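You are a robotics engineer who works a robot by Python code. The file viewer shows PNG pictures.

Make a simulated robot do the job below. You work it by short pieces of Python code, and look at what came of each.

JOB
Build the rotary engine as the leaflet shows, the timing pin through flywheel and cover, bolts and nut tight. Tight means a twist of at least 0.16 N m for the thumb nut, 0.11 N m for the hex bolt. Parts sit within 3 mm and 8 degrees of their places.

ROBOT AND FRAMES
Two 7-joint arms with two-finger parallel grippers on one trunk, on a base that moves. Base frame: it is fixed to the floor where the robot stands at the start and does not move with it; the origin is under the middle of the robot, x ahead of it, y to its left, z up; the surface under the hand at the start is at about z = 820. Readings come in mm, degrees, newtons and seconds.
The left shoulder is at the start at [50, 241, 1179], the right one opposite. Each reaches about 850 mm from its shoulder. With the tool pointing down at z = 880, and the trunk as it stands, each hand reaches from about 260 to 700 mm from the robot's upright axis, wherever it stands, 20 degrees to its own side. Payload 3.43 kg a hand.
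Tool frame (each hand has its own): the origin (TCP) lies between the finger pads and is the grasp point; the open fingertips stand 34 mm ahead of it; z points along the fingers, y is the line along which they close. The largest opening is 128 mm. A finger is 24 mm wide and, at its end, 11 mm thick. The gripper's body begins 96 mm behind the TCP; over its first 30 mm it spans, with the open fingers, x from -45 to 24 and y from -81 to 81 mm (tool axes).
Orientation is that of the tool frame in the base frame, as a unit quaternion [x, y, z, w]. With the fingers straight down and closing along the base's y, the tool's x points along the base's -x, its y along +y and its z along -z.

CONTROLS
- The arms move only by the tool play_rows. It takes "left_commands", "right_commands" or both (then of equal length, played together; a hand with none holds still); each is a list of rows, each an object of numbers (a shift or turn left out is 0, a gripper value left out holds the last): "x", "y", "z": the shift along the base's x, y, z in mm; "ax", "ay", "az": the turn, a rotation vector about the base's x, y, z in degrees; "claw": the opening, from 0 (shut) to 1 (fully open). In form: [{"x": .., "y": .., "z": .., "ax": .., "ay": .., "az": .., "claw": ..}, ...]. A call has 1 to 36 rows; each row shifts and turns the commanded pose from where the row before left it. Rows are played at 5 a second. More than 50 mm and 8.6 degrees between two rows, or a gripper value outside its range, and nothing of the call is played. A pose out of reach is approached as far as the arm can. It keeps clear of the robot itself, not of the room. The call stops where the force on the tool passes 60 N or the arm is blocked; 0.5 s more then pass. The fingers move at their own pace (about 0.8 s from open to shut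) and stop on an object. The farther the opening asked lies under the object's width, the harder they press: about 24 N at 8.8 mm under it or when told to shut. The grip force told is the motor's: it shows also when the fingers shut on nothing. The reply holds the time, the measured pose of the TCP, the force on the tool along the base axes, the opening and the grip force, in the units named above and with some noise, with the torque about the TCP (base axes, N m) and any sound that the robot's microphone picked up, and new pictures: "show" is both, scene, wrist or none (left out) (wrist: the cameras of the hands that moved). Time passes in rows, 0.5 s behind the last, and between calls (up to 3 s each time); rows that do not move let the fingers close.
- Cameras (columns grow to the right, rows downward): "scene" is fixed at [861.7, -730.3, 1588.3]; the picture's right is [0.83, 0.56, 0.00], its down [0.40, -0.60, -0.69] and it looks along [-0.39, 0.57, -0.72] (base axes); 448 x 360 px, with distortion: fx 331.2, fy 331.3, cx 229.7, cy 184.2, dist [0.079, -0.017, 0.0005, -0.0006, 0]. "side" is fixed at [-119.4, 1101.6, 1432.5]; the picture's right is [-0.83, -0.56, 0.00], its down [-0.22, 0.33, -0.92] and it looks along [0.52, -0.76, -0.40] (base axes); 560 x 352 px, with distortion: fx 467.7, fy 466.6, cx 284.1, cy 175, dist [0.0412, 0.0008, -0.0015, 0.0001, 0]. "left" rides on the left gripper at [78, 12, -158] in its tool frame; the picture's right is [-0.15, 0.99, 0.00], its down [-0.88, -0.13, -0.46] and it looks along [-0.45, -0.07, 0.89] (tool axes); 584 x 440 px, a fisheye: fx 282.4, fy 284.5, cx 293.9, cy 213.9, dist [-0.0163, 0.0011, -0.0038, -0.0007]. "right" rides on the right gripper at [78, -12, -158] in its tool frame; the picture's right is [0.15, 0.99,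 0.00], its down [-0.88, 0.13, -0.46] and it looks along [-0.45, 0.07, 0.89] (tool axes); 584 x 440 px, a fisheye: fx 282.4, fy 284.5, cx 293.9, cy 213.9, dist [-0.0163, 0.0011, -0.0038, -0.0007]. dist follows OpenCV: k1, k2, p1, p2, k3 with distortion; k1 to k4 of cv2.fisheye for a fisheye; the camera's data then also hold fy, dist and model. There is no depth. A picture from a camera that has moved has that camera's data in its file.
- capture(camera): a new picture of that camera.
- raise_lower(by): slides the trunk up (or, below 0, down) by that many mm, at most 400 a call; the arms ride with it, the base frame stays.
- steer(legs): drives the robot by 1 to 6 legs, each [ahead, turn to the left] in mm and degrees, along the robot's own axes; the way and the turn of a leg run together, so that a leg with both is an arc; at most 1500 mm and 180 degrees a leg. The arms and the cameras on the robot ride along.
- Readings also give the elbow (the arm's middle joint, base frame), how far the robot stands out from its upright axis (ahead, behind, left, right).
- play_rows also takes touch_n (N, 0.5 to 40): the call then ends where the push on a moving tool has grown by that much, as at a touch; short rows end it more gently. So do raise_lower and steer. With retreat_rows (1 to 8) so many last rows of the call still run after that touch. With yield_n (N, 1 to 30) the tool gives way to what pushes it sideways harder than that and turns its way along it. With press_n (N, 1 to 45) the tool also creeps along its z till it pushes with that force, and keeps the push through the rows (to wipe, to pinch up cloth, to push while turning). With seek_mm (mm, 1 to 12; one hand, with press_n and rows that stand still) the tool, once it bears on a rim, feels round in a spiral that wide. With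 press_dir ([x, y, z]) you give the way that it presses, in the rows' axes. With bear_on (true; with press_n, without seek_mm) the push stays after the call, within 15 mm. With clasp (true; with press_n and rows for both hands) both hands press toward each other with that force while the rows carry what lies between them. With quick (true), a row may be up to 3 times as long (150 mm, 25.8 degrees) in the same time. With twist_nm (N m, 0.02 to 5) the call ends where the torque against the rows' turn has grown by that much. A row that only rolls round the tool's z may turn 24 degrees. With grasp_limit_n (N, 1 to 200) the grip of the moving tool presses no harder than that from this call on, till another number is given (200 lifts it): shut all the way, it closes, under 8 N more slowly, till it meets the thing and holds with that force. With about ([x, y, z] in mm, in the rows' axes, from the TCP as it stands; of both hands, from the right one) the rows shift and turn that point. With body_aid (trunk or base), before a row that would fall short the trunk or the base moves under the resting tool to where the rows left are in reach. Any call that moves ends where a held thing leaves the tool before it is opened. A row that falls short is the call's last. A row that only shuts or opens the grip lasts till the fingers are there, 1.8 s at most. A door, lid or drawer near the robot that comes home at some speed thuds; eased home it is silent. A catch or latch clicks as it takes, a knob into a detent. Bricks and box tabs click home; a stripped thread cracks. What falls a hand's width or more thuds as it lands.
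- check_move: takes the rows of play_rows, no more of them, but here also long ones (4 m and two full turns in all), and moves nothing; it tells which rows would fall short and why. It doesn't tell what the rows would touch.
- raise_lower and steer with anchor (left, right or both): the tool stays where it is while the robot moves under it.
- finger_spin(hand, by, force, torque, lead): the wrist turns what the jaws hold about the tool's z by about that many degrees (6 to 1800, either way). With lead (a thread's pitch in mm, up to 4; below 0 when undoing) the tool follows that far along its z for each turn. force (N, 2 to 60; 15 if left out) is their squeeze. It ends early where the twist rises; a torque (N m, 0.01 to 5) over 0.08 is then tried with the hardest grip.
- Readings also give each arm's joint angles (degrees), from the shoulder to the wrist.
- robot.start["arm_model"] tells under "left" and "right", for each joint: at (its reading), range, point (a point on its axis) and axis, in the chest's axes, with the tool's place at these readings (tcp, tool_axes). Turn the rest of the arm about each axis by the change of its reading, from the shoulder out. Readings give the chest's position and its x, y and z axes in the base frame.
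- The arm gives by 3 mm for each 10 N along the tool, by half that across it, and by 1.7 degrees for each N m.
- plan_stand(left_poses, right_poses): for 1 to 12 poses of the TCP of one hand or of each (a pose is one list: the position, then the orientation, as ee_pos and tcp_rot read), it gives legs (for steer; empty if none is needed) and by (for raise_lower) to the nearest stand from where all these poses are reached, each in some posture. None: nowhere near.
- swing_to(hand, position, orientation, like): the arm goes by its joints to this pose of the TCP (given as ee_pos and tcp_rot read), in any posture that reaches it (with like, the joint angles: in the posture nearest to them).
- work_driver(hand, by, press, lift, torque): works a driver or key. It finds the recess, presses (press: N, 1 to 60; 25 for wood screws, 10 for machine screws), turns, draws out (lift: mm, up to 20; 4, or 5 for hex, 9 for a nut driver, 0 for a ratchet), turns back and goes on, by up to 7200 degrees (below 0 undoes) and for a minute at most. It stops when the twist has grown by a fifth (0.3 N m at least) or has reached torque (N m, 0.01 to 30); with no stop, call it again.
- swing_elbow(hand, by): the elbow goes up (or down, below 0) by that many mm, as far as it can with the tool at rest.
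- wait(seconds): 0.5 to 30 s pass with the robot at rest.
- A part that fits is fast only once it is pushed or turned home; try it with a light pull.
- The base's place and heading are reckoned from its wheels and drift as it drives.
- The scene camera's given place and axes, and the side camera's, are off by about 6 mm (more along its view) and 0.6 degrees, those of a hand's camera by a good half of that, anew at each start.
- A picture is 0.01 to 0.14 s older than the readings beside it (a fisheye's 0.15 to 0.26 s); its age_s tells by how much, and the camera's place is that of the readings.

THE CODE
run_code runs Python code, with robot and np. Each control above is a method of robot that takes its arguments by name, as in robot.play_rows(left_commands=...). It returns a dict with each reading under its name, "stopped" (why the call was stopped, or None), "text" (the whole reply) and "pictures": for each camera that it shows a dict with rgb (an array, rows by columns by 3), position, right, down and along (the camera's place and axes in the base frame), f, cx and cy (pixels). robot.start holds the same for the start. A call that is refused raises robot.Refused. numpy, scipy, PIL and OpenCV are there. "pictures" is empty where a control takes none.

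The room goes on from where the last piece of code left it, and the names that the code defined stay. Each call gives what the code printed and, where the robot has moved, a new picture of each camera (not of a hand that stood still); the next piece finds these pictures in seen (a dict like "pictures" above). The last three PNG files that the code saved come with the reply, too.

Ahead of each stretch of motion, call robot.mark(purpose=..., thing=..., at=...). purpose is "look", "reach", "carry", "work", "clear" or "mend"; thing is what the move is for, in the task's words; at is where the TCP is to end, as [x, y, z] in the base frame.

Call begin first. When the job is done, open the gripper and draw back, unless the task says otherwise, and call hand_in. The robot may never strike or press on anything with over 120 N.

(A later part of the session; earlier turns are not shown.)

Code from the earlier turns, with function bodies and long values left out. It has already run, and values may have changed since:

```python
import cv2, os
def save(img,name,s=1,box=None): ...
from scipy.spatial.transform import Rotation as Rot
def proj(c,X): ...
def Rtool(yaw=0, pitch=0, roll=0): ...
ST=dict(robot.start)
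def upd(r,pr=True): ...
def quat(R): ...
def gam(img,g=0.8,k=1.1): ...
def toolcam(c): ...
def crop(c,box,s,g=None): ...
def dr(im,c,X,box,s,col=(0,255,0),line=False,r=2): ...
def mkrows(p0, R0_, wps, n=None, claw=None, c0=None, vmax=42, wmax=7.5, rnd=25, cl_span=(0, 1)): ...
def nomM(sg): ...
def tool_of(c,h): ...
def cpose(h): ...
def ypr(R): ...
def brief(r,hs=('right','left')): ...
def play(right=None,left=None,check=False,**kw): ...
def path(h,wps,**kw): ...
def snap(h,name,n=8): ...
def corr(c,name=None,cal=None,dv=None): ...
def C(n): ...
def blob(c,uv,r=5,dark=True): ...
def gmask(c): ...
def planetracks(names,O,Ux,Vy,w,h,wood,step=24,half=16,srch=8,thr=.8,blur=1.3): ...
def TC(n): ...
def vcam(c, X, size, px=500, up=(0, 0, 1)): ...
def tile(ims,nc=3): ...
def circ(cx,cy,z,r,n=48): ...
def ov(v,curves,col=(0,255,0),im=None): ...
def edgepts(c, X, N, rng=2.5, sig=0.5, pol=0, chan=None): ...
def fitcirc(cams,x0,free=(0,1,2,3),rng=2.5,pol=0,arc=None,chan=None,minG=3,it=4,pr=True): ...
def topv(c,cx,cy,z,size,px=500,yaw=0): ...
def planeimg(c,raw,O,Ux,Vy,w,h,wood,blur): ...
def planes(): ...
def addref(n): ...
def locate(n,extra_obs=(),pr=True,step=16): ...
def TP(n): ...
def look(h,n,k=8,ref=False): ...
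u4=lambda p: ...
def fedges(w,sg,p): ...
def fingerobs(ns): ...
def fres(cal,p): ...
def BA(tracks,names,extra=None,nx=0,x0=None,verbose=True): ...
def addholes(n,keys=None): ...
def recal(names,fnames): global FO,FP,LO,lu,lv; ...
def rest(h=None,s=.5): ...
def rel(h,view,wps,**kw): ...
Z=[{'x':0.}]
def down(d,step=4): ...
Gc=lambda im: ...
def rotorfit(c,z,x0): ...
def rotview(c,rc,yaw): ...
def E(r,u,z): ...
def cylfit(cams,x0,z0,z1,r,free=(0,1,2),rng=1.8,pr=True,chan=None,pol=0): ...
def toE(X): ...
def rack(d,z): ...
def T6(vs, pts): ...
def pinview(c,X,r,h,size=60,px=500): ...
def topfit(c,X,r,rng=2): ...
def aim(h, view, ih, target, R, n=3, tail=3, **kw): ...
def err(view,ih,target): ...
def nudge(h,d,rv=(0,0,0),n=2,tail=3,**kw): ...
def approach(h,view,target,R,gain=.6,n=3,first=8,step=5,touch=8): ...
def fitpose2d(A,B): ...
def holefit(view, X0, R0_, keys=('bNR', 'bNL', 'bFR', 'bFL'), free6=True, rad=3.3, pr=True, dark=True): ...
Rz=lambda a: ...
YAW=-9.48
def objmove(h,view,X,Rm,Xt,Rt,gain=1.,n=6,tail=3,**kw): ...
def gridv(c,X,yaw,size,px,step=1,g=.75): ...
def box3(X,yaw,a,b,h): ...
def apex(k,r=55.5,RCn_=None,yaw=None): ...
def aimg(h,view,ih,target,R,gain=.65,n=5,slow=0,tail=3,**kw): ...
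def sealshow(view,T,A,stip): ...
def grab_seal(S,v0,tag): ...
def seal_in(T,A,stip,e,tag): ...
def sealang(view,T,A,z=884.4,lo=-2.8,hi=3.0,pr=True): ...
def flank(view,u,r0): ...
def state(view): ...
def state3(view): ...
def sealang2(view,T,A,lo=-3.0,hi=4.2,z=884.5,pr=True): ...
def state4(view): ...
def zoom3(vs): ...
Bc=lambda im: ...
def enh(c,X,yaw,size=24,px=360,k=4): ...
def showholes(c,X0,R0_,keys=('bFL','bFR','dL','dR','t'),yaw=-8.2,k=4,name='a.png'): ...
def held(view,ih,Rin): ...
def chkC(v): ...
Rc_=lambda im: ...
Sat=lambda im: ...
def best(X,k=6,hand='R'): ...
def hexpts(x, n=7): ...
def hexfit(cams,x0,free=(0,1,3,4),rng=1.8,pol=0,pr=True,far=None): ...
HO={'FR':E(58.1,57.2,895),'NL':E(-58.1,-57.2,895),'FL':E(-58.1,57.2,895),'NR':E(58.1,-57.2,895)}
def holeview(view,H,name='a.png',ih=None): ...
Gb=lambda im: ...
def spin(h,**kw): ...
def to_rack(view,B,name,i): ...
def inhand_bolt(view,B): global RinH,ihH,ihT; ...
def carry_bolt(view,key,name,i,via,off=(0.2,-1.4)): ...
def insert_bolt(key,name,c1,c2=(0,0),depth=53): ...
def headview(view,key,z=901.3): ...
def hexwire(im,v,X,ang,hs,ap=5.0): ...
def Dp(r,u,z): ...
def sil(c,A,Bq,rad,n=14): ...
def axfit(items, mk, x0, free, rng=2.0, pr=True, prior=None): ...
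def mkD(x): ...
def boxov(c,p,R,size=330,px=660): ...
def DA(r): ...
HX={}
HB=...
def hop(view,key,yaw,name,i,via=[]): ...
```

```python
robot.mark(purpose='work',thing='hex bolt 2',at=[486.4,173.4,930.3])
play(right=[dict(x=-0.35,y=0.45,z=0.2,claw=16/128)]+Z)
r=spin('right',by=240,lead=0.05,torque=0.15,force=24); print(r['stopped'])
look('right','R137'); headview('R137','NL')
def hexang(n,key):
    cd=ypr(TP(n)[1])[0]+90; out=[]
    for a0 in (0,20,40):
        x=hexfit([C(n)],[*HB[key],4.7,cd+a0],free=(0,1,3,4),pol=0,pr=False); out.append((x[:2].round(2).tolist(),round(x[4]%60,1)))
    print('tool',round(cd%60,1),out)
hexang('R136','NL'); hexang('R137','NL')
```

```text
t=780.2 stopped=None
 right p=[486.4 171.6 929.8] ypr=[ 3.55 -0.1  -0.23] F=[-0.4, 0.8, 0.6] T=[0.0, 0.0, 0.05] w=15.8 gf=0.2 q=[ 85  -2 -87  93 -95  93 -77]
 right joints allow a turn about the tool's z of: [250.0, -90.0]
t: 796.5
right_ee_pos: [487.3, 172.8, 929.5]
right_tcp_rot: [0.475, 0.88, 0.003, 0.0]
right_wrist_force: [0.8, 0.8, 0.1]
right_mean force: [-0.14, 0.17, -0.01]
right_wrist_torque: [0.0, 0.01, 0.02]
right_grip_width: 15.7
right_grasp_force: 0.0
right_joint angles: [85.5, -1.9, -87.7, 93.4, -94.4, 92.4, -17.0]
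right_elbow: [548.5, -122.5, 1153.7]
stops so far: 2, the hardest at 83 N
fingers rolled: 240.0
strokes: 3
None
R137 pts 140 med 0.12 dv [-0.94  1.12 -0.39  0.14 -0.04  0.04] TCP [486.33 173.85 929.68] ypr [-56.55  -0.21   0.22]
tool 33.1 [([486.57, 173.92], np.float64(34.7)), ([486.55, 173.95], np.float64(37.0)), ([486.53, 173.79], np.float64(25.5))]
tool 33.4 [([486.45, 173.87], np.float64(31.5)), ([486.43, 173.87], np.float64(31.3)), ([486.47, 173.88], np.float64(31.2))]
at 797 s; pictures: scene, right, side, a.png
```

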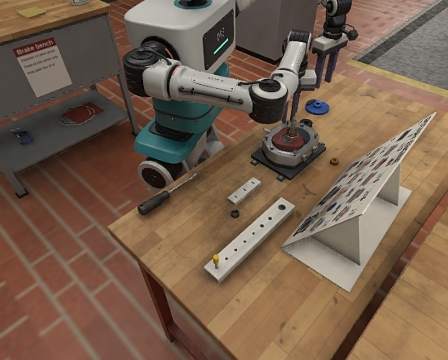

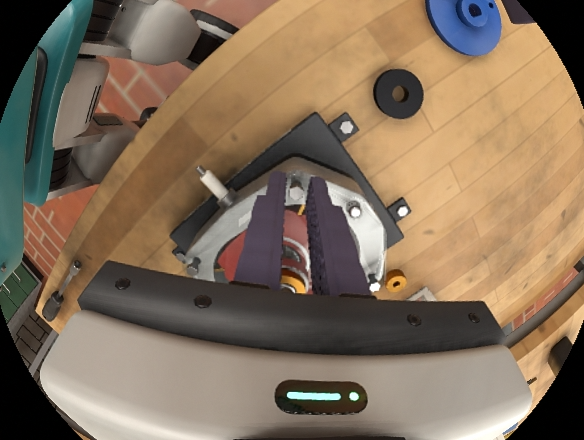

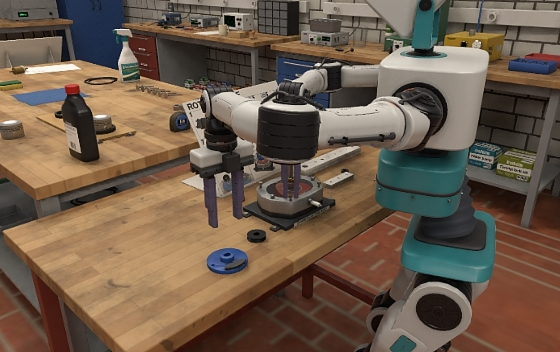

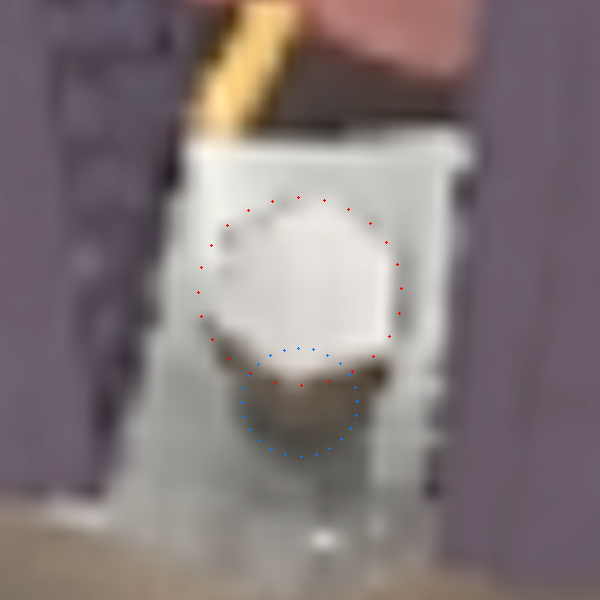

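```python
play(right=[{'claw':0.,'z':0.3}]+Z*2); print(ST['right_mean force'])
r=play(right=[{'az':-4.}]*2+[{'az':-8.}]*20+Z*2,twist_nm=0.09)
look('right','R138'); hexang('R138','NL'); headview('R138','NL')
```

```text
t=797.7 stopped=None
 right p=[487.2 172.3 930.5] ypr=[-56.59  -0.1    0.1 ] F=[0.4, -1.2, -0.3] T=[0.03, 0.0, -0.02] w=8.8 gf=23.9 q=[ 86  -2 -88  94 -94  92 -17]
 right joints allow a turn about the tool's z of: [190.0, -150.0]
[-0.01, 0.02, 0.04]
t=799.9 stopped=stopped in row 8 (right hand): the torque grew by the amount asked; the commanded pose is now the measured one
 right p=[486.5 173.3 930.1] ypr=[-104.92   -0.38    0.18] F=[0.2, -0.8, -0.7] T=[-0.03, 0.0, 0.04] w=8.8 gf=24.5 q=[ 85  -2 -87  94 -95  93  31]
 right joints allow a turn about the tool's z of: [140.0, -200.0] | stopped in row 8 (right hand): the torque grew by the amount asked; the commanded pose is now the measured one
R138 pts 93 med 0.22 dv [ 0.22  0.34 -0.26  0.03 -0.01 -0.19] TCP [486.51 173.79 929.83] ypr [-105.11   -0.41    0.18]
tool 44.9 [([486.34, 173.81], np.float64(43.2)), ([487.06, 173.57], np.float64(51.7)), ([486.47, 174.04], np.float64(26.3))]
at 800 s; pictures: scene, right, side, a.png
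```

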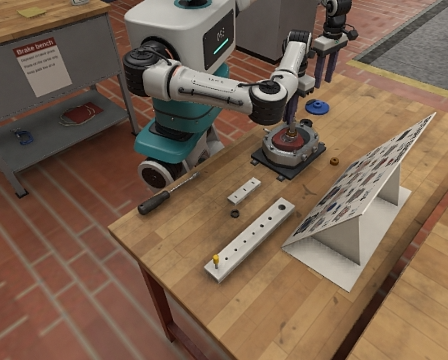

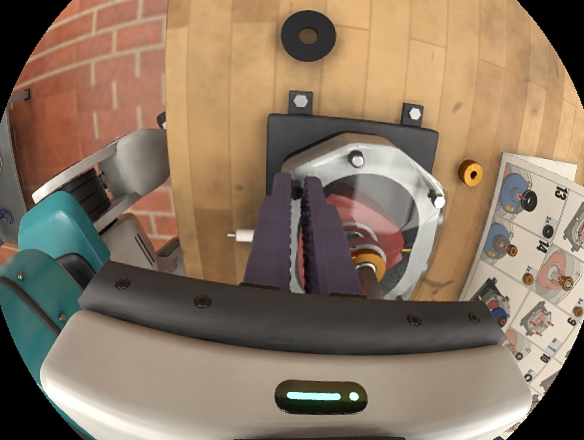

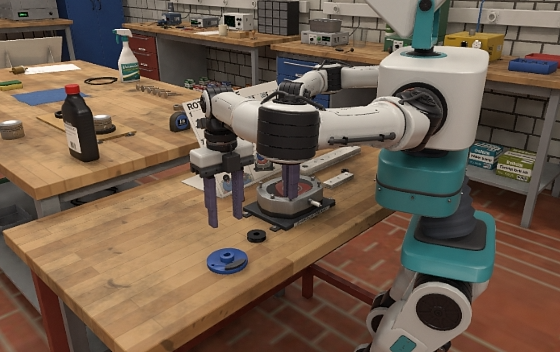

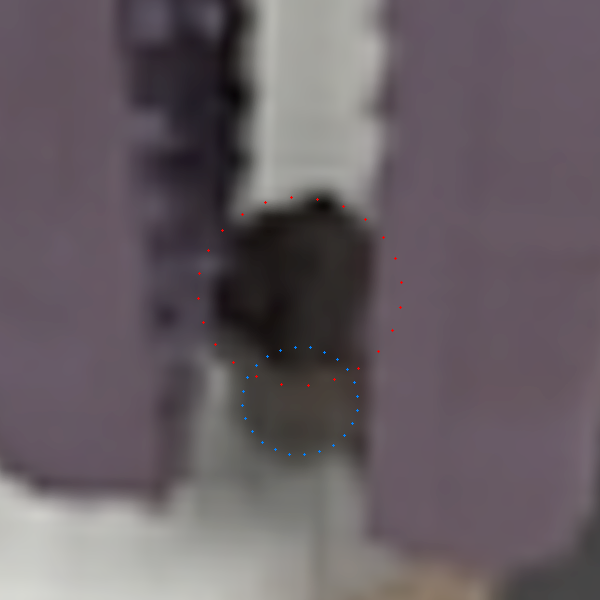

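```python
def tq(n=4):
    Ts=[]
    for i in range(n):
        r=robot.wait(seconds=.5); Ts.append(r['right_wrist_torque']+[r['right_grip_width']]+r['right_mean force'])
    upd(r,False); return np.mean(Ts,0)
w0=ST['right_grip_width']
for i in range(8):
    r=robot.play_rows(right_commands=[{'az':-3.}]*2+Z); upd(r,False); t0=r['right_wrist_torque'][2]; m=tq(3)
    print(i,round(ypr(Rot.from_quat(r['right_tcp_rot']).as_matrix())[0],1),t0,m.round(3))
    if m[3]>w0+0.35: break
```

```text
0 -110.6 0.13 [-0.027 -0.02   0.06   8.9    0.163 -0.28   2.7  ]
1 -116.7 0.2 [ 0.053 -0.05   0.093  9.     2.023  1.317  2.713]
2 -122.6 0.12 [-0.01  -0.007  0.077  9.2    2.037 -1.56   0.757]
at 807 s; pictures: scene, right, side
```

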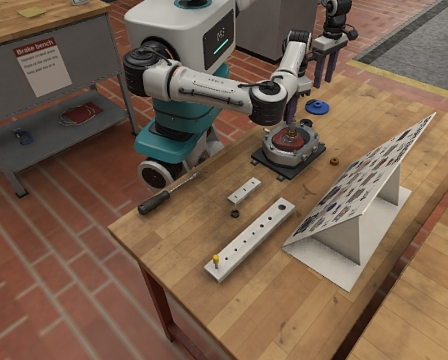

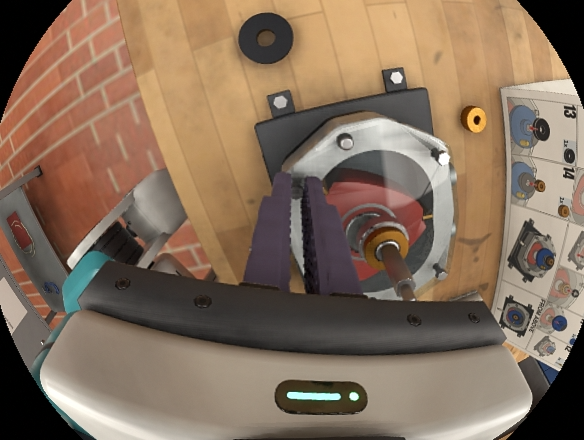

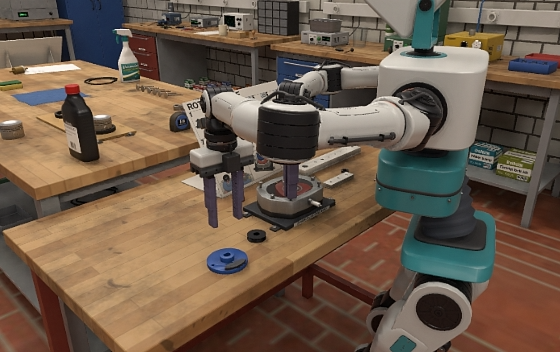

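```python
play(right=[{'claw':16/128,'z':0.3},{'az':10.}]+Z*2)
look('right','R139',k=16); hexang('R139','NL')
def hextop(ns,key,name='a.png',ang=None):
    ims=[]
    for n in ns:
        c=C(n); d=dict(c); d['rgb']=c['f32']; B=HB[key]; im=topv(d,B[0],B[1],901.3,20,500,0); ctr=im[200:300,200:300].mean()
        im=np.clip((im-ctr)*2.5+140,0,255).astype(np.uint8).copy()
        if ang is not None:
            for P in hexpts([*B,4.85,ang])[0].reshape(-1,3): cv2.circle(im,(int(round(249.5-25*(P[1]-B[1]))),int(round(249.5-25*(P[0]-B[0])))),1,(255,0,0),-1)
        ims.append(im)
    save(tile(ims,len(ims)),name)
hextop(['R137','R139'],'NL',ang=37)
```

```text
t=808.0 stopped=None
 right p=[484.7 172.8 930.6] ypr=[-112.83   -0.31    0.04] F=[-0.1, -0.1, -0.8] T=[-0.01, -0.03, 0.05] w=16.1 gf=0.1 q=[ 85  -2 -87  94 -95  93  39]
 right joints allow a turn about the tool's z of: [140.0, -210.0]
R139 pts 75 med 0.24 dv [ 0.7   1.23 -0.64  0.   -0.11 -0.13] TCP [485.47 174.04 929.92] ypr [-112.96   -0.35    0.14]
tool 37.0 [([486.46, 173.53], np.float64(34.6)), ([486.44, 173.62], np.float64(36.0)), ([486.47, 173.53], np.float64(34.4))]
at 808 s; pictures: scene, right, side, a.png
```

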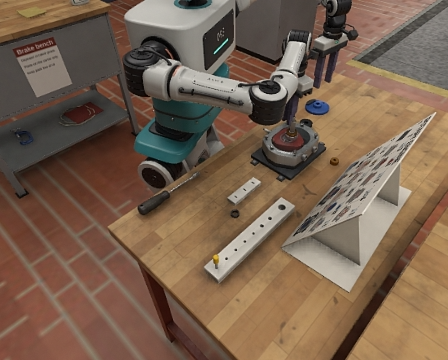

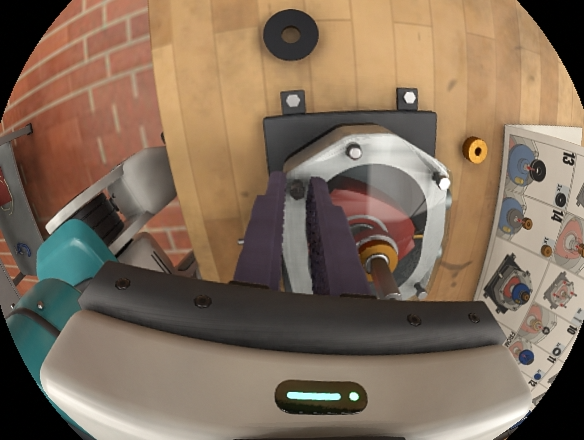

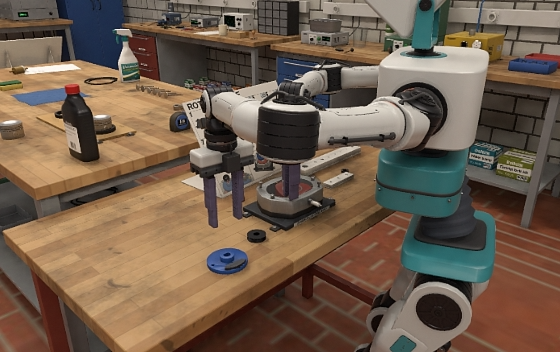

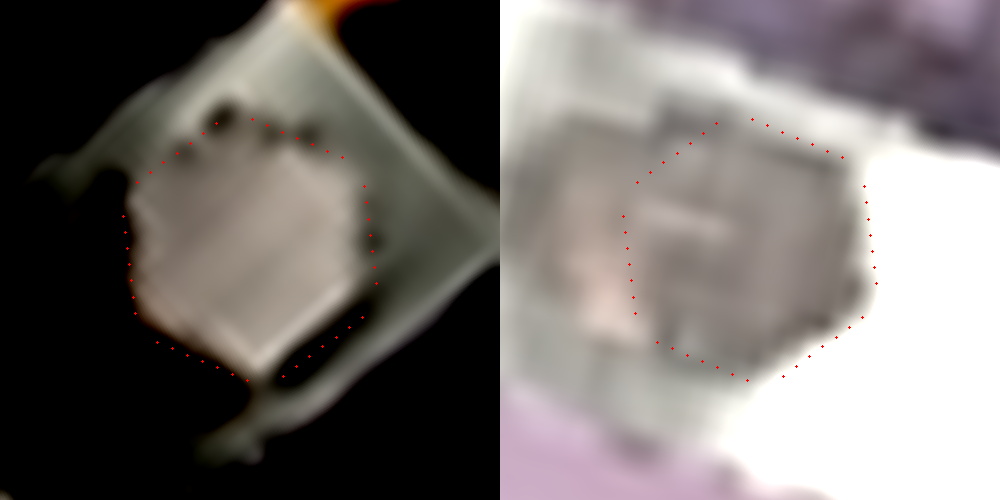

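```python
play(right=[{'claw':0.,'x':0.4,'y':-0.2}]+Z*2); print('rest',tq(3).round(3))
def pull(steps):
    for s in steps:
        r=robot.play_rows(right_commands=[{'az':-a} for a in s]); upd(r,False)
        print(round(ypr(Rot.from_quat(r['right_tcp_rot']).as_matrix())[0],1),r['right_wrist_torque'],r['right_wrist_force'],r['right_grip_width'])
pull([(4,5),(5,),(4,)])
```

```text
t=809.0 stopped=None
 right p=[486.9 172.4 929.9] ypr=[-112.86   -0.28    0.11] F=[-0.2, 0.1, 0.4] T=[-0.02, -0.01, 0.01] w=9.0 gf=23.9 q=[ 85  -2 -87  94 -95  93  39]
 right joints allow a turn about the tool's z of: [140.0, -210.0]
rest [-0.013 -0.023  0.01   9.    -0.11  -0.17   0.047]
-121.8 [-0.02, 0.05, 0.19] [0.6, 0.6, 0.3] 9.5
-126.6 [-0.02, 0.0, 0.13] [-1.1, 0.7, -1.2] 9.8
-130.5 [0.03, 0.05, 0.14] [-0.4, 0.5, 0.2] 9.8
at 812 s; pictures: scene, right, side
```

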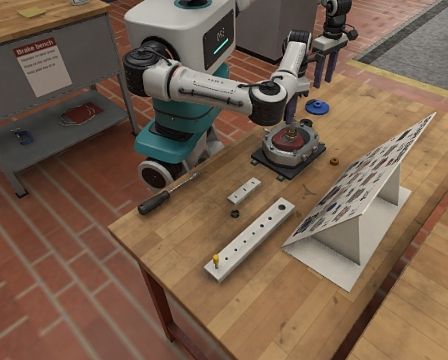

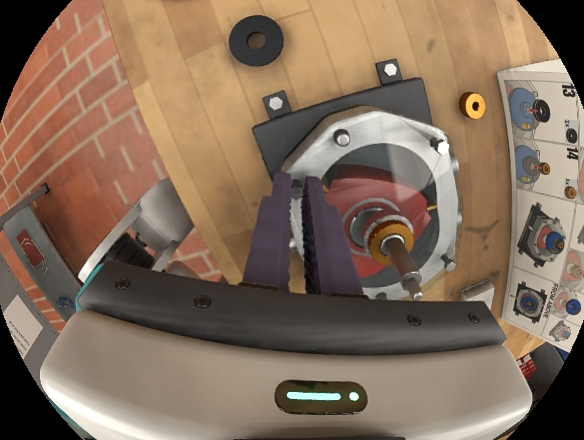

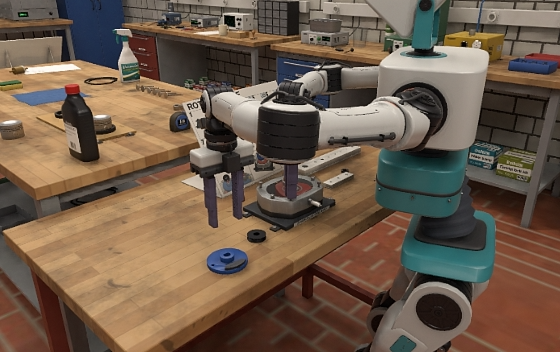

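```python
robot.mark(purpose='clear',thing='hex bolt 2',at=[486.4,173.4,952])
play(right=[{'claw':18/128}])
look('right','R140')
B=HB['FL']; robot.mark(purpose='reach',thing='hex bolt 3',at=[float(B[0]),float(B[1]),930.8])
p,R=TP('R140')
rows=rel('right','R140',[(p+[0,0,22],None),([545,167,956],Rtool(-65)),([B[0],B[1],955],Rtool(1)),([B[0],B[1],945],None)],rnd=10,claw=22,cl_span=(0,.3),vmax=34,wmax=8.2)+down(5,2.5)
r=play(right=rows+Z*3,check=True)
look('right','R141'); print('err',(TP('R141')[0]-B).round(2)); hexang('R141','FL')
```

```text
t=813.0 stopped=None
 right p=[487.  173.1 929.3] ypr=[-131.06   -0.22    0.03] F=[0.0, 0.1, -0.4] T=[0.0, 0.0, 0.01] w=17.6 gf=0.1 q=[ 84  -2 -86  93 -96  94  57]
 right joints allow a turn about the tool's z of: [120.0, -230.0]
R140 pts 82 med 0.16 dv [-0.54  0.47  0.71 -0.01  0.03  0.15] TCP [486.57 173.43 930.06] ypr [-130.91   -0.19    0.01]
t=818.1 stopped=None
 right p=[597.5 152.1 940.7] ypr=[ 1.05 -0.09  0.37] F=[0.5, 0.9, -0.2] T=[-0.03, 0.0, -0.03] w=21.7 gf=0.1 q=[ 88   3 -87  78 -93  92 -95]
 right joints allow a turn about the tool's z of: [270.0, -70.0]
R141 pts 130 med 0.14 dv [ 1.05  1.16 -0.73  0.08 -0.03  0.04] TCP [598.62 153.56 939.98] ypr [ 1.09 -0.06  0.45]
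err [-0.42 -0.71 37.88]
tool 31.1 [([598.99, 154.68], np.float64(32.5)), ([598.96, 154.8], np.float64(37.0)), ([598.99, 154.62], np.float64(29.6))]
at 818 s; pictures: scene, right, side
```

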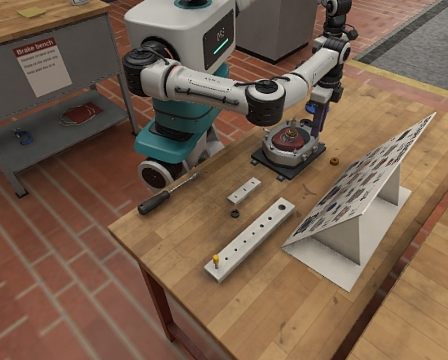

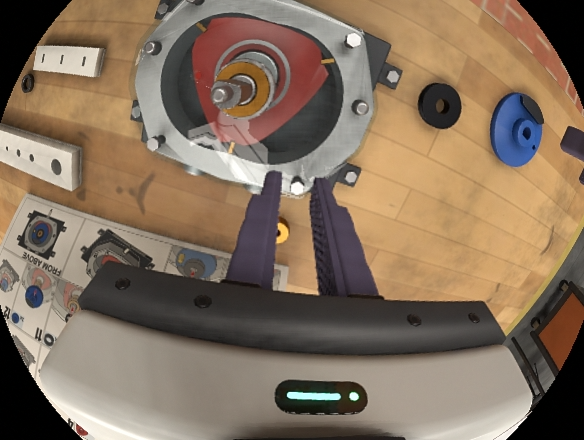

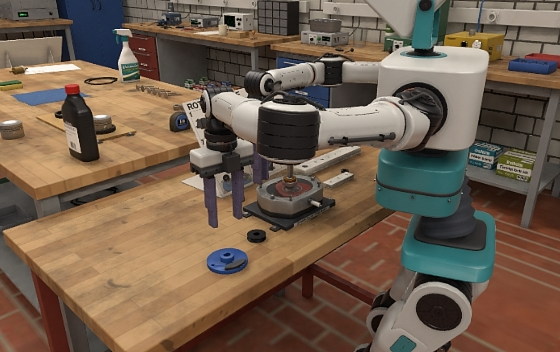

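```python
approach('right','R141',[B[0],B[1]+.15,930.9],Rtool(1),gain=.5,first=4.5,step=2.3,touch=4)
look('right','R142'); print('err',(TP('R142')[0]-B).round(2),ST['right_mean force'])
```

```text
t=819.7 stopped=None
 right p=[601.3 154.  933.3] ypr=[ 1.14 -0.32  0.02] F=[-1.0, 0.2, 0.5] T=[0.02, 0.02, 0.02] w=21.7 gf=0.1 q=[ 87   2 -88  77 -93  92 -96]
 right joints allow a turn about the tool's z of: [270.0, -70.0]
R142 pts 123 med 0.14 dv [-0.93  0.19 -1.33 -0.01 -0.11 -0.04] TCP [600.66 154.07 932.09] ypr [ 1.1  -0.21 -0.  ]
err [ 1.62 -0.2  29.99] [0.24, 0.49, 0.1]
at 820 s; pictures: scene, right, side
```

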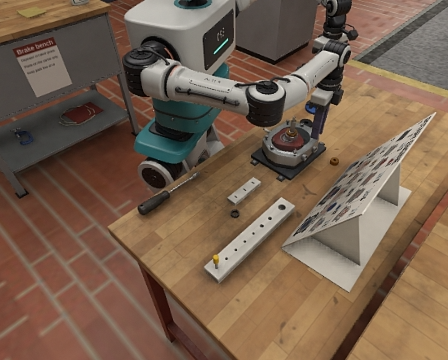

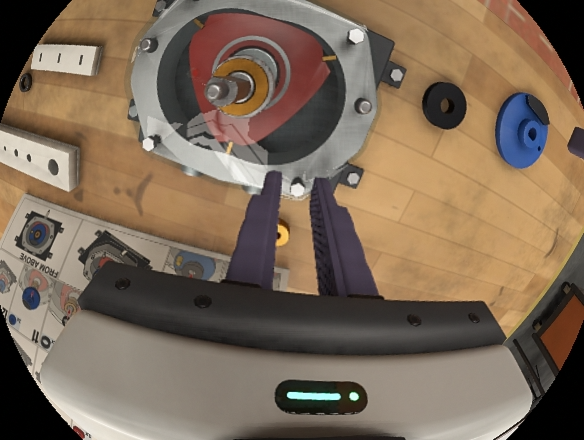

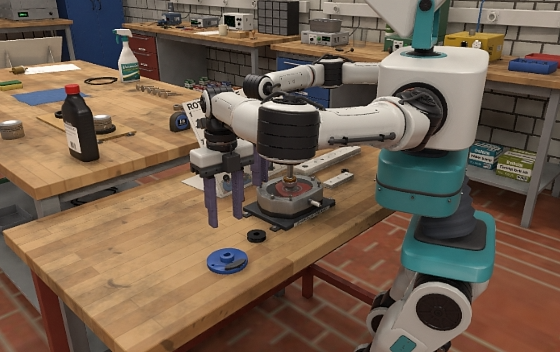

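```python
play(right=[dict(x=-0.5,y=0.1,z=-0.5,claw=16/128),dict(x=-0.5,z=-0.5)]+Z*2)
look('right','R143'); print('err',(TP('R143')[0]-B).round(2),ST['right_mean force'])
```

```text
t=821.1 stopped=None
 right p=[599.9 152.7 931.1] ypr=[ 1.07 -0.14 -0.13] F=[-0.1, 0.1, 0.3] T=[-0.02, 0.01, 0.01] w=15.6 gf=0.2 q=[ 87   3 -88  77 -93  92 -95]
 right joints allow a turn about the tool's z of: [270.0, -70.0]
R143 pts 122 med 0.13 dv [-0.15  0.38  0.05  0.13  0.01 -0.  ] TCP [599.71 153.4  931.15] ypr [ 1.07 -0.15 -0.01]
err [ 0.67 -0.87 29.05] [-0.08, -0.29, 0.13]
at 821 s; pictures: scene, right, side
```

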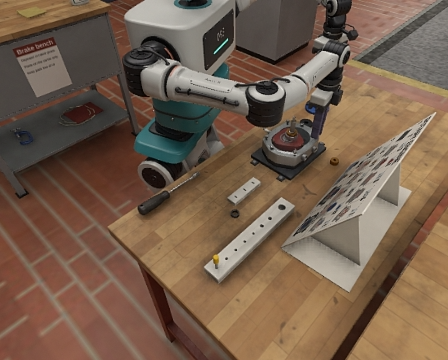

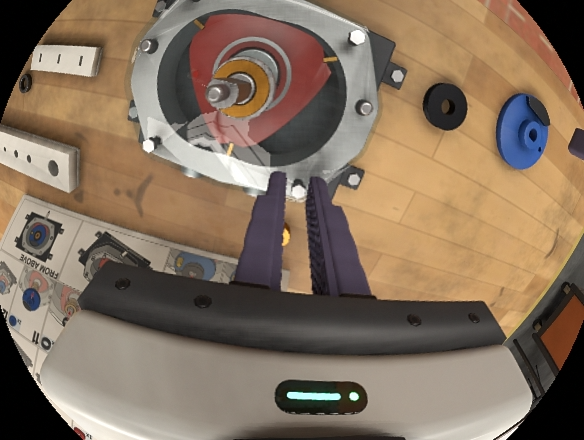

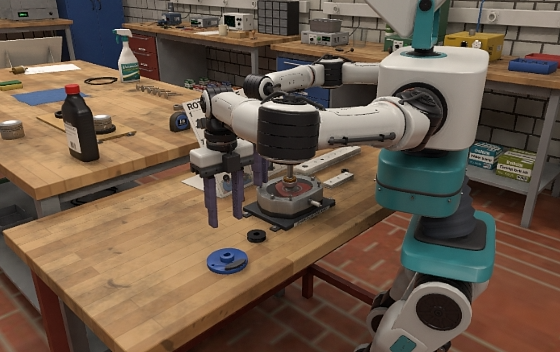

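```python
robot.mark(purpose='work',thing='hex bolt 3',at=[599.1,154.3,930.3])
play(right=[dict(x=-0.3,y=0.45,z=-0.2),{'claw':0.}]+Z*2); print(ST['right_mean force'])
rows=[{'az':-4.}]+[{'az':-8.4,'z':-0.022} for i in range(30)]
r=play(right=rows+Z,twist_nm=0.09)
look('right','R144'); print('err',(TP('R144')[0]-B).round(2))
```

```text
t=822.4 stopped=None
 right p=[599.4 154.  930.5] ypr=[ 1.03 -0.1  -0.1 ] F=[0.0, -0.6, 0.6] T=[-0.03, 0.02, 0.0] w=8.7 gf=23.7 q=[ 87   2 -88  77 -94  92 -95]
 right joints allow a turn about the tool's z of: [270.0, -70.0]
[-0.23, -0.96, 0.03]
t=828.7 stopped=stopped in row 29 (right hand): the torque grew by the amount asked; the commanded pose is now the measured one
 right p=[598.9 154.3 930.5] ypr=[132.65  -0.31  -0.  ] F=[0.3, -0.3, -0.1] T=[-0.04, 0.01, -0.06] w=8.7 gf=24.2 q=[  81    2  -81   77 -101   97  133]
 right joints allow a turn about the tool's z of: [40.0, -300.0] | stopped in row 29 (right hand): the torque grew by the amount asked; the commanded pose is now the measured one
R144 pts 163 med 0.18 dv [-0.46 -0.49 -0.71 -0.06  0.   -0.47] TCP [598.82 154.16 929.73] ypr [132.18  -0.35   0.04]
err [-0.22 -0.11 27.63]
at 829 s; pictures: scene, right, side
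```

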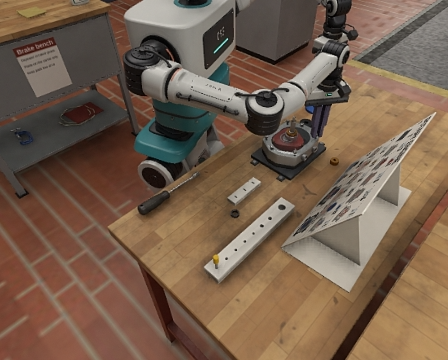

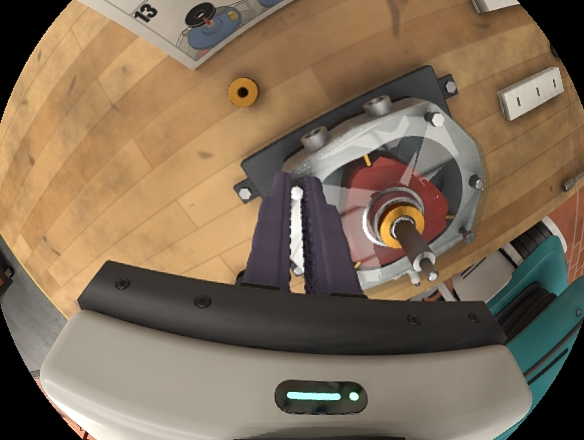

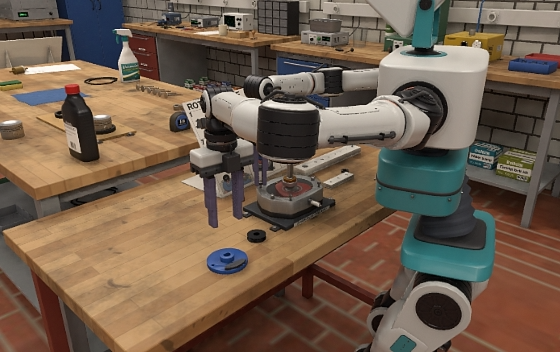

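```python
pull([(4,5),(3,4),(5,)])
```

```text
123.8 [0.0, 0.01, 0.18] [-0.5, 0.1, 0.4] 8.8
116.8 [0.0, 0.0, 0.12] [2.3, 1.8, -0.9] 9.0
111.9 [-0.02, 0.05, 0.18] [0.0, 1.6, -1.4] 9.7
at 831 s; pictures: scene, right, side
```

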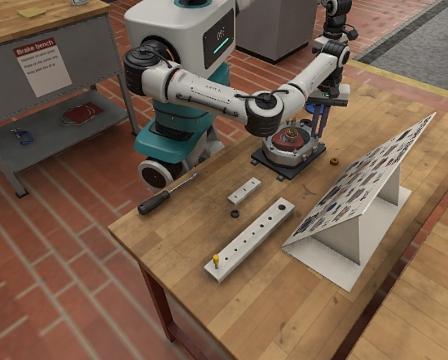

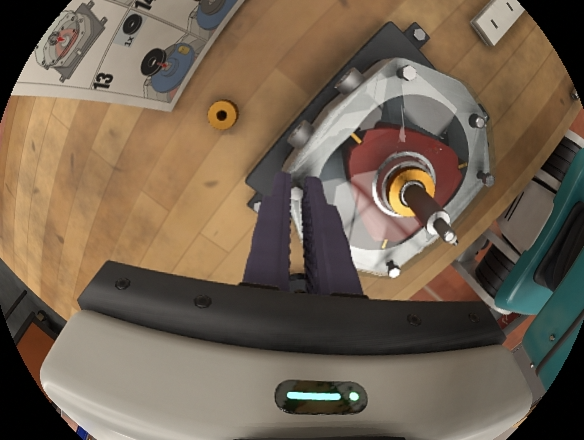

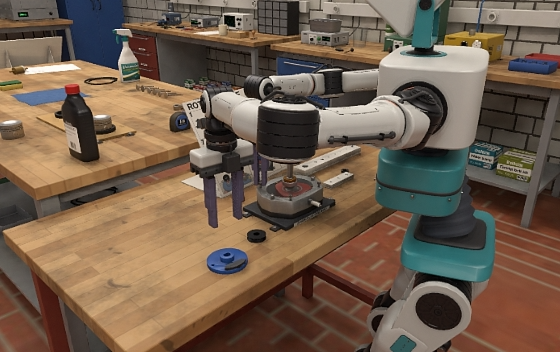

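```python
robot.mark(purpose='clear',thing='hex bolt 3',at=[599,154.3,952])
play(right=[{'claw':18/128}])
look('right','R145')
x=hexfit([C(n) for n in ('R135','R136','R141','R142','R145','R144')],[*HB['NR'],4.7,31],free=(0,1,2,3,4),pol=-1)
B=HB['NR']; robot.mark(purpose='reach',thing='hex bolt 4',at=[float(B[0]),float(B[1]),930.4])
p,R=TP('R145')
rows=rel('right','R145',[(p+[0,0,24],None),([592,75,958],Rtool(135)),([545,42,958],Rtool(158)),([B[0],B[1],955],Rtool(182.5)),([B[0],B[1],945],None)],rnd=14,claw=22,cl_span=(0,.3),vmax=34,wmax=8.0)+down(5,2.5)
r=play(right=rows+Z*3,check=True)
look('right','R146'); print('err',(TP('R146')[0]-B).round(2)); hexang('R146','NR')
```

```text
t=831.6 stopped=None
 right p=[600.  152.6 930. ] ypr=[111.68  -0.11  -0.02] F=[0.4, 0.2, 0.2] T=[0.04, 0.03, 0.0] w=17.5 gf=0.0 q=[  80    2  -80   77 -102   98  153]
 right joints allow a turn about the tool's z of: [20.0, -320.0]
R145 pts 137 med 0.21 dv [-0.24  0.68  0.7   0.07  0.12  0.12] TCP [599.25 153.38 930.92] ypr [111.8   -0.     0.06]
hex [467.44  59.06 900.55   4.46  35.58] n 160 med 0.2
t=835.1 stopped=None
 right p=[465.6  58.3 940. ] ypr=[-177.95   -0.08    0.25] F=[-0.3, -0.5, 0.3] T=[-0.01, -0.02, 0.0] w=21.8 gf=0.1 q=[ 82  17 -83 119 -95  98 111]
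 right joints allow a turn about the tool's z of: [60.0, -280.0]
R146 pts 130 med 0.15 dv [ 0.99  1.02 -0.17 -0.   -0.15  0.04] TCP [467.02  59.3  939.67] ypr [-177.91   -0.23    0.26]
err [-0.08  0.5  38.27]
tool 32.1 [([467.21, 58.59], np.float64(34.8)), ([467.22, 58.57], np.float64(37.0)), ([467.21, 58.57], np.float64(33.7))]
at 835 s; pictures: scene, right, side
```

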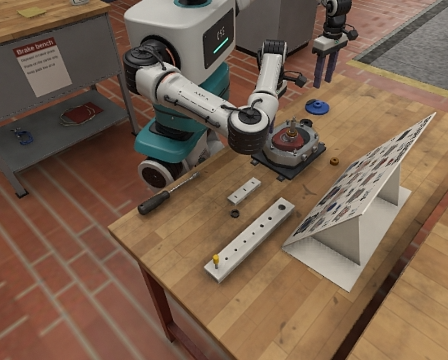

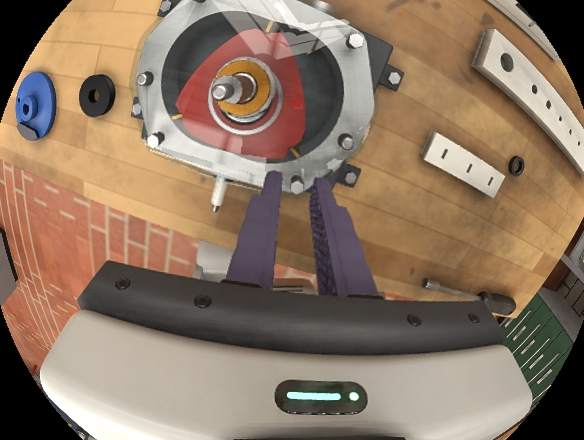

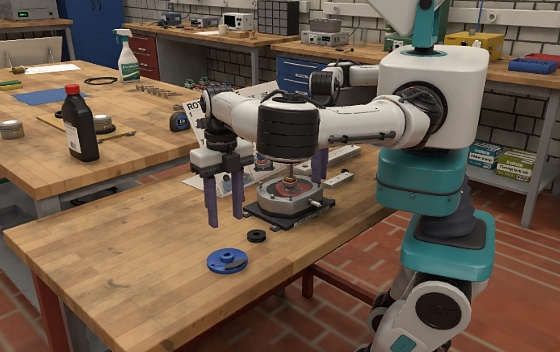

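```python
play(right=[dict(y=-0.1,z=-2.3,az=0.6,claw=18/128)]*4+Z*2,touch_n=4)
look('right','R147'); print('err',(TP('R147')[0]-B).round(2),ST['right_mean force'])
```

```text
t=836.5 stopped=None
 right p=[466.   58.2 930.4] ypr=[-175.36   -0.46   -0.04] F=[0.9, 0.4, 0.3] T=[0.01, 0.02, 0.02] w=17.9 gf=0.1 q=[ 81  17 -85 120 -97  97 108]
 right joints allow a turn about the tool's z of: [60.0, -280.0]
R147 pts 123 med 0.17 dv [-0.04  0.86 -0.55 -0.14  0.03 -0.08] TCP [465.88  58.83 929.92] ypr [-175.44   -0.41    0.1 ]
err [-1.22  0.03 28.52] [-0.01, -0.6, 0.34]
at 837 s; pictures: scene, right, side
```

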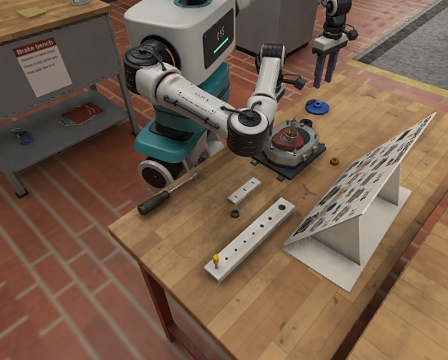

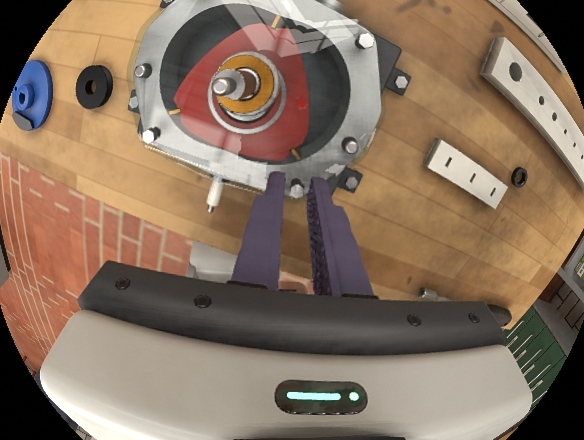

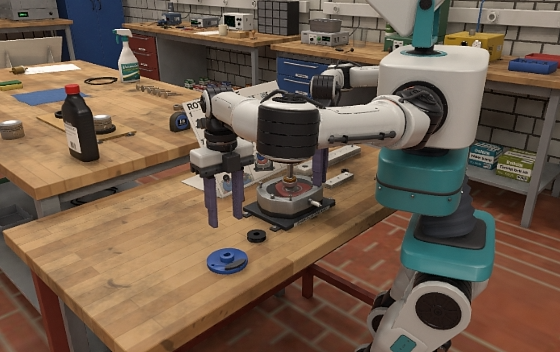

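```python
robot.mark(purpose='work',thing='hex bolt 4',at=[467.1,58.8,930.2])
play(right=[dict(x=0.6,z=0.2),{'claw':0.}]+Z*2); print(ST['right_mean force'])
pull([(4,5),(3,4),(5,)])
```

```text
t=837.8 stopped=None
 right p=[467.1  58.1 930.6] ypr=[-175.45   -0.32    0.33] F=[-0.1, -3.5, 0.4] T=[-0.07, 0.02, -0.01] w=9.0 gf=23.9 q=[ 81  17 -85 119 -97  97 108]
 right joints allow a turn about the tool's z of: [60.0, -280.0]
[-0.42, -3.51, 0.64]
176.0 [-0.01, -0.01, 0.13] [0.7, -3.1, 4.1] 9.4
168.9 [-0.05, -0.09, 0.11] [0.8, -2.2, 0.5] 9.8
163.9 [-0.07, 0.07, 0.07] [-2.0, -1.9, 0.5] 9.8
at 840 s; pictures: scene, right, side
```

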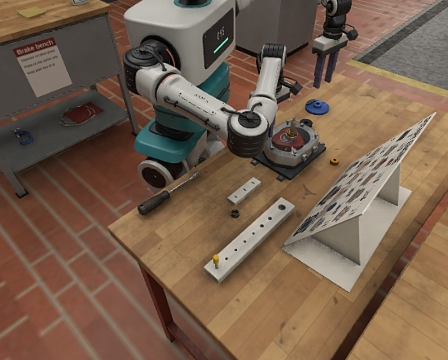

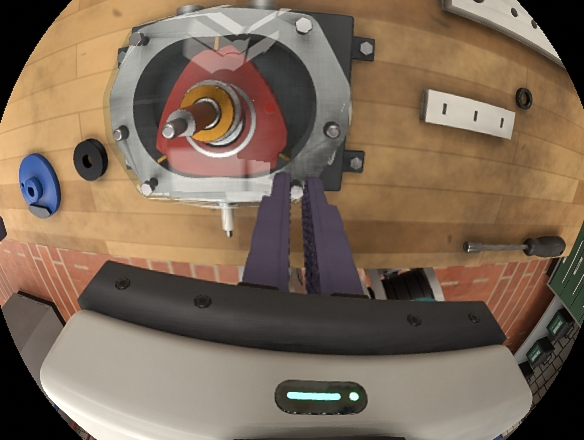

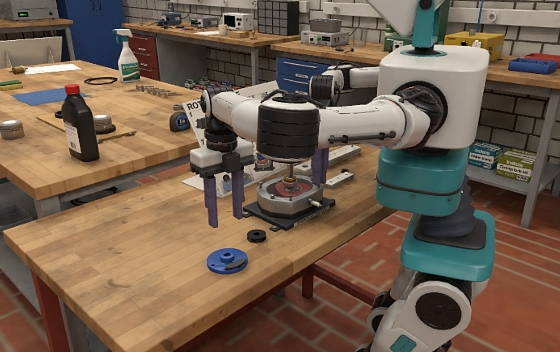

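```python
play(right=[{'claw':16/128},{'az':10.,'y':-0.3,'z':0.1},{'az':11.,'y':-0.2}]+Z*1+[{'claw':0.}]+Z*2); print(ST['right_mean force'])
look('right','R148'); print('err',(TP('R148')[0]-B).round(2))
pull([(3,4),(3,)])
```

```text
t=842.7 stopped=None
 right p=[467.2  57.8 930.1] ypr=[-175.26   -0.33    0.23] F=[0.1, -2.1, -0.2] T=[-0.07, 0.0, 0.02] w=8.8 gf=23.9 q=[ 81  17 -84 119 -97  97 108]
 right joints allow a turn about the tool's z of: [60.0, -280.0]
[0.13, -0.87, 0.12]
R148 pts 125 med 0.17 dv [-0.65  0.71  0.17 -0.03 -0.06 -0.06] TCP [466.65  58.56 930.21] ypr [-175.33   -0.38    0.27]
err [-0.45 -0.24 28.81]
178.3 [-0.07, 0.02, 0.12] [0.0, -1.9, 0.6] 8.9
175.1 [-0.03, 0.06, 0.16] [-1.6, -2.1, 1.4] 9.2
at 844 s; pictures: scene, right, side
```

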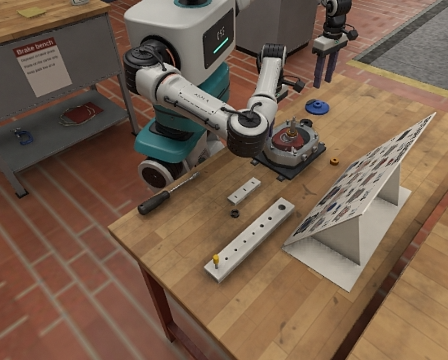

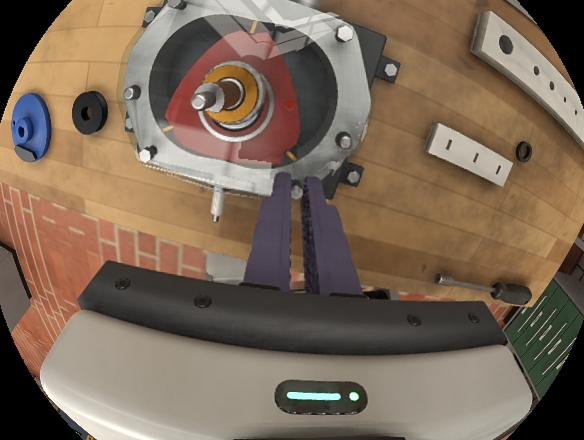

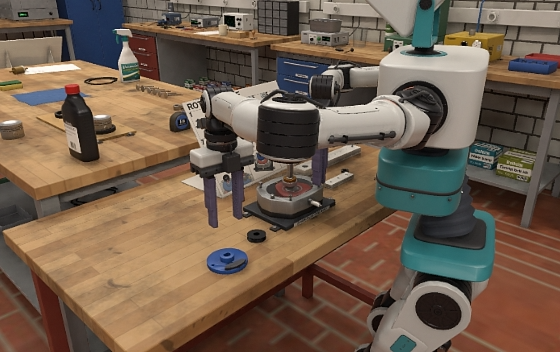

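```python
robot.mark(purpose='clear',thing='hex bolt 4',at=[467,58.6,960])
play(right=[{'claw':20/128}])
look('right','R149')
SP=np.array([528,-220,825.]); print(best(SP,10))
sel=['R96','R114','R122','R97','R80','R57','R43a','R149']
save(tile([gam(vcam(C(n),SP-[0,0,2],44,400)['rgb'],.6) for n in sel],4),'a.png')
```

```text
t=844.9 stopped=None
 right p=[467.2  59.1 931. ] ypr=[174.79  -0.37  -0.23] F=[0.2, 0.3, 0.5] T=[-0.03, 0.0, 0.01] w=20.4 gf=0.0 q=[ 80  17 -84 120 -97  97 118]
 right joints allow a turn about the tool's z of: [50.0, -290.0]
R149 pts 121 med 0.16 dv [ 0.78  0.01  0.55 -0.01 -0.12  0.05] TCP [468.27  59.05 931.34] ypr [174.84  -0.49  -0.23]
[(232, 'R25', 4), (233, 'R17', 8), (233, 'R18', 8), (233, 'R26', 4), (236, 'R81', 35), (237, 'R82', 35), (248, 'R57', 29), (248, 'R58', 29), (250, 'R114', 18), (252, 'R115', 18)]
at 845 s; pictures: scene, right, side, a.png
```

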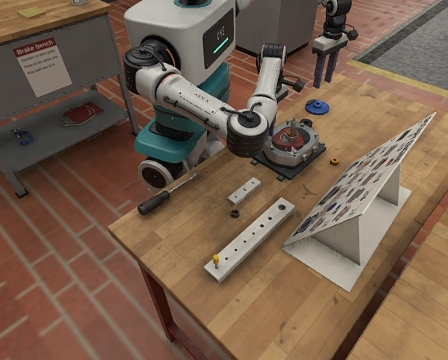

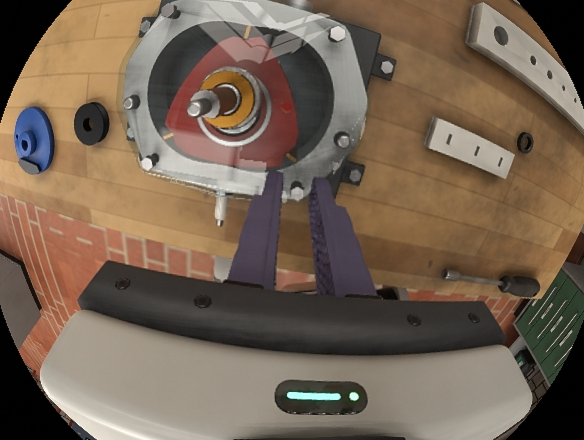

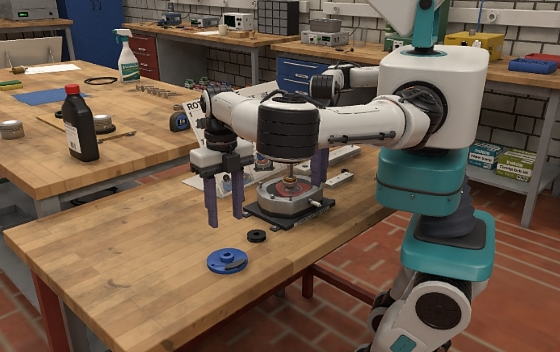

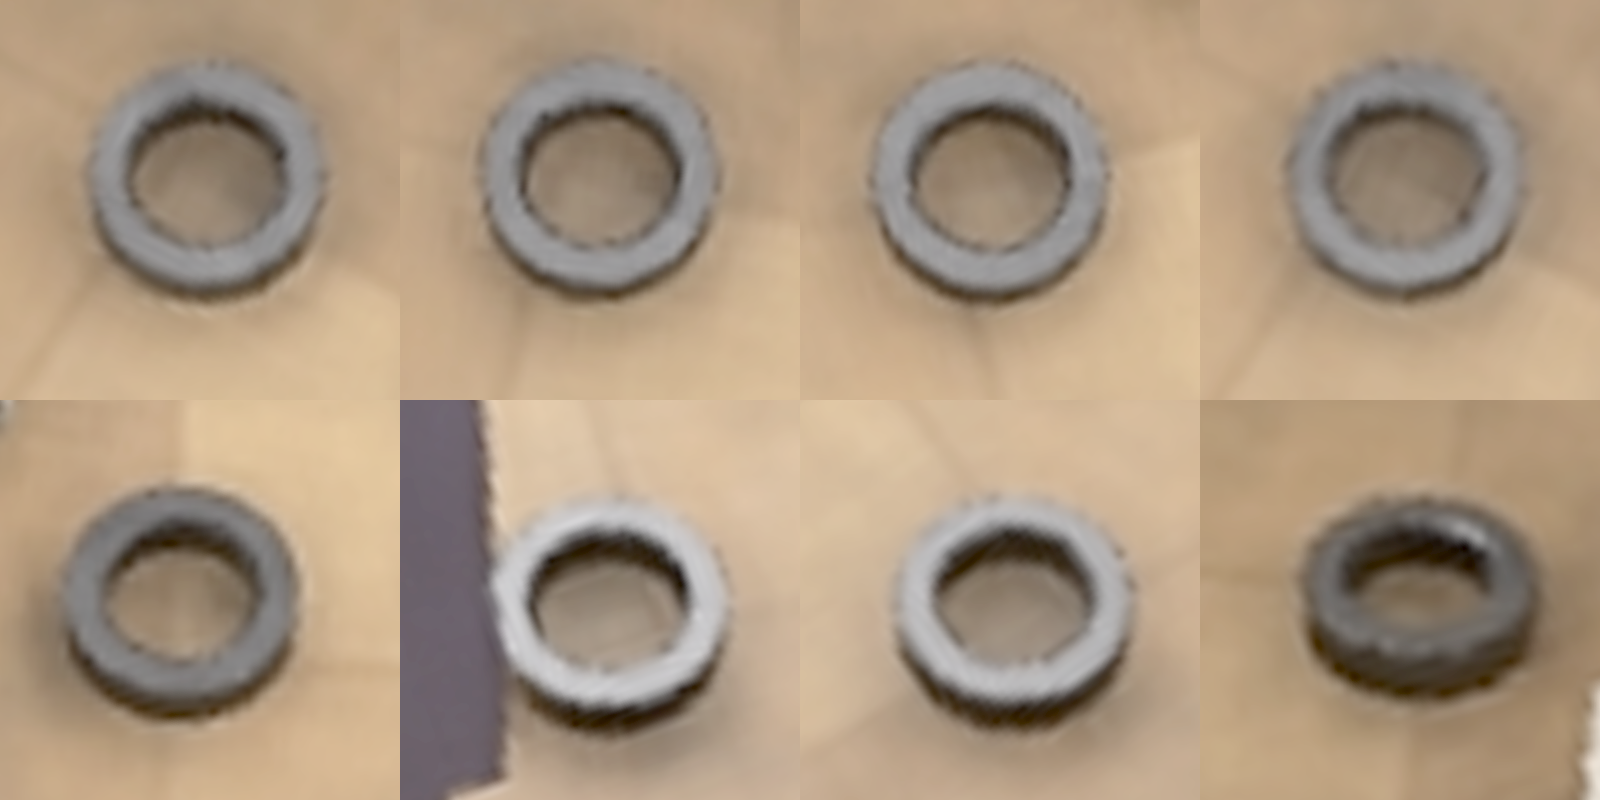

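```python
cams=[C(n) for n in ('R96','R114','R122','R80','R57','R43a','R149','R81')]
RB=lambda im: im[...,0]-im[...,2]
so=fitcirc(cams,[526,-220,826,13],rng=3,pol=1,chan=RB,arc=(-1,0))
si=fitcirc(cams[:6],[*so[:3],8.6],rng=1.6,pol=1,chan=lambda im:im[...,2])
ims=[]
for c in cams:
    v=vcam(c,[so[0],so[1],823],36,400); im=gam(v['rgb'],.6).copy()
    for X,col in ((circ(*so,n=36),(0,255,0)),(circ(*si,n=36),(0,255,0)),(circ(so[0],so[1],819,so[3],n=36),(255,0,0))):
        for u in proj(v,X): cv2.circle(im,(int(round(u[0])),int(round(u[1]))),1,col,-1)
    ims.append(im)
save(tile(ims,4),'a.png')
save(gam(topv(C('R114'),525,-205,825,120,600,YAW)),'b.png')
```

```text
circle [ 525.84 -220.13  826.71   12.85] n 287 med 0.06
circle [ 526.02 -220.21  826.05    9.04] n 435 med 0.1
at 845 s; pictures: a.png, b.png
```

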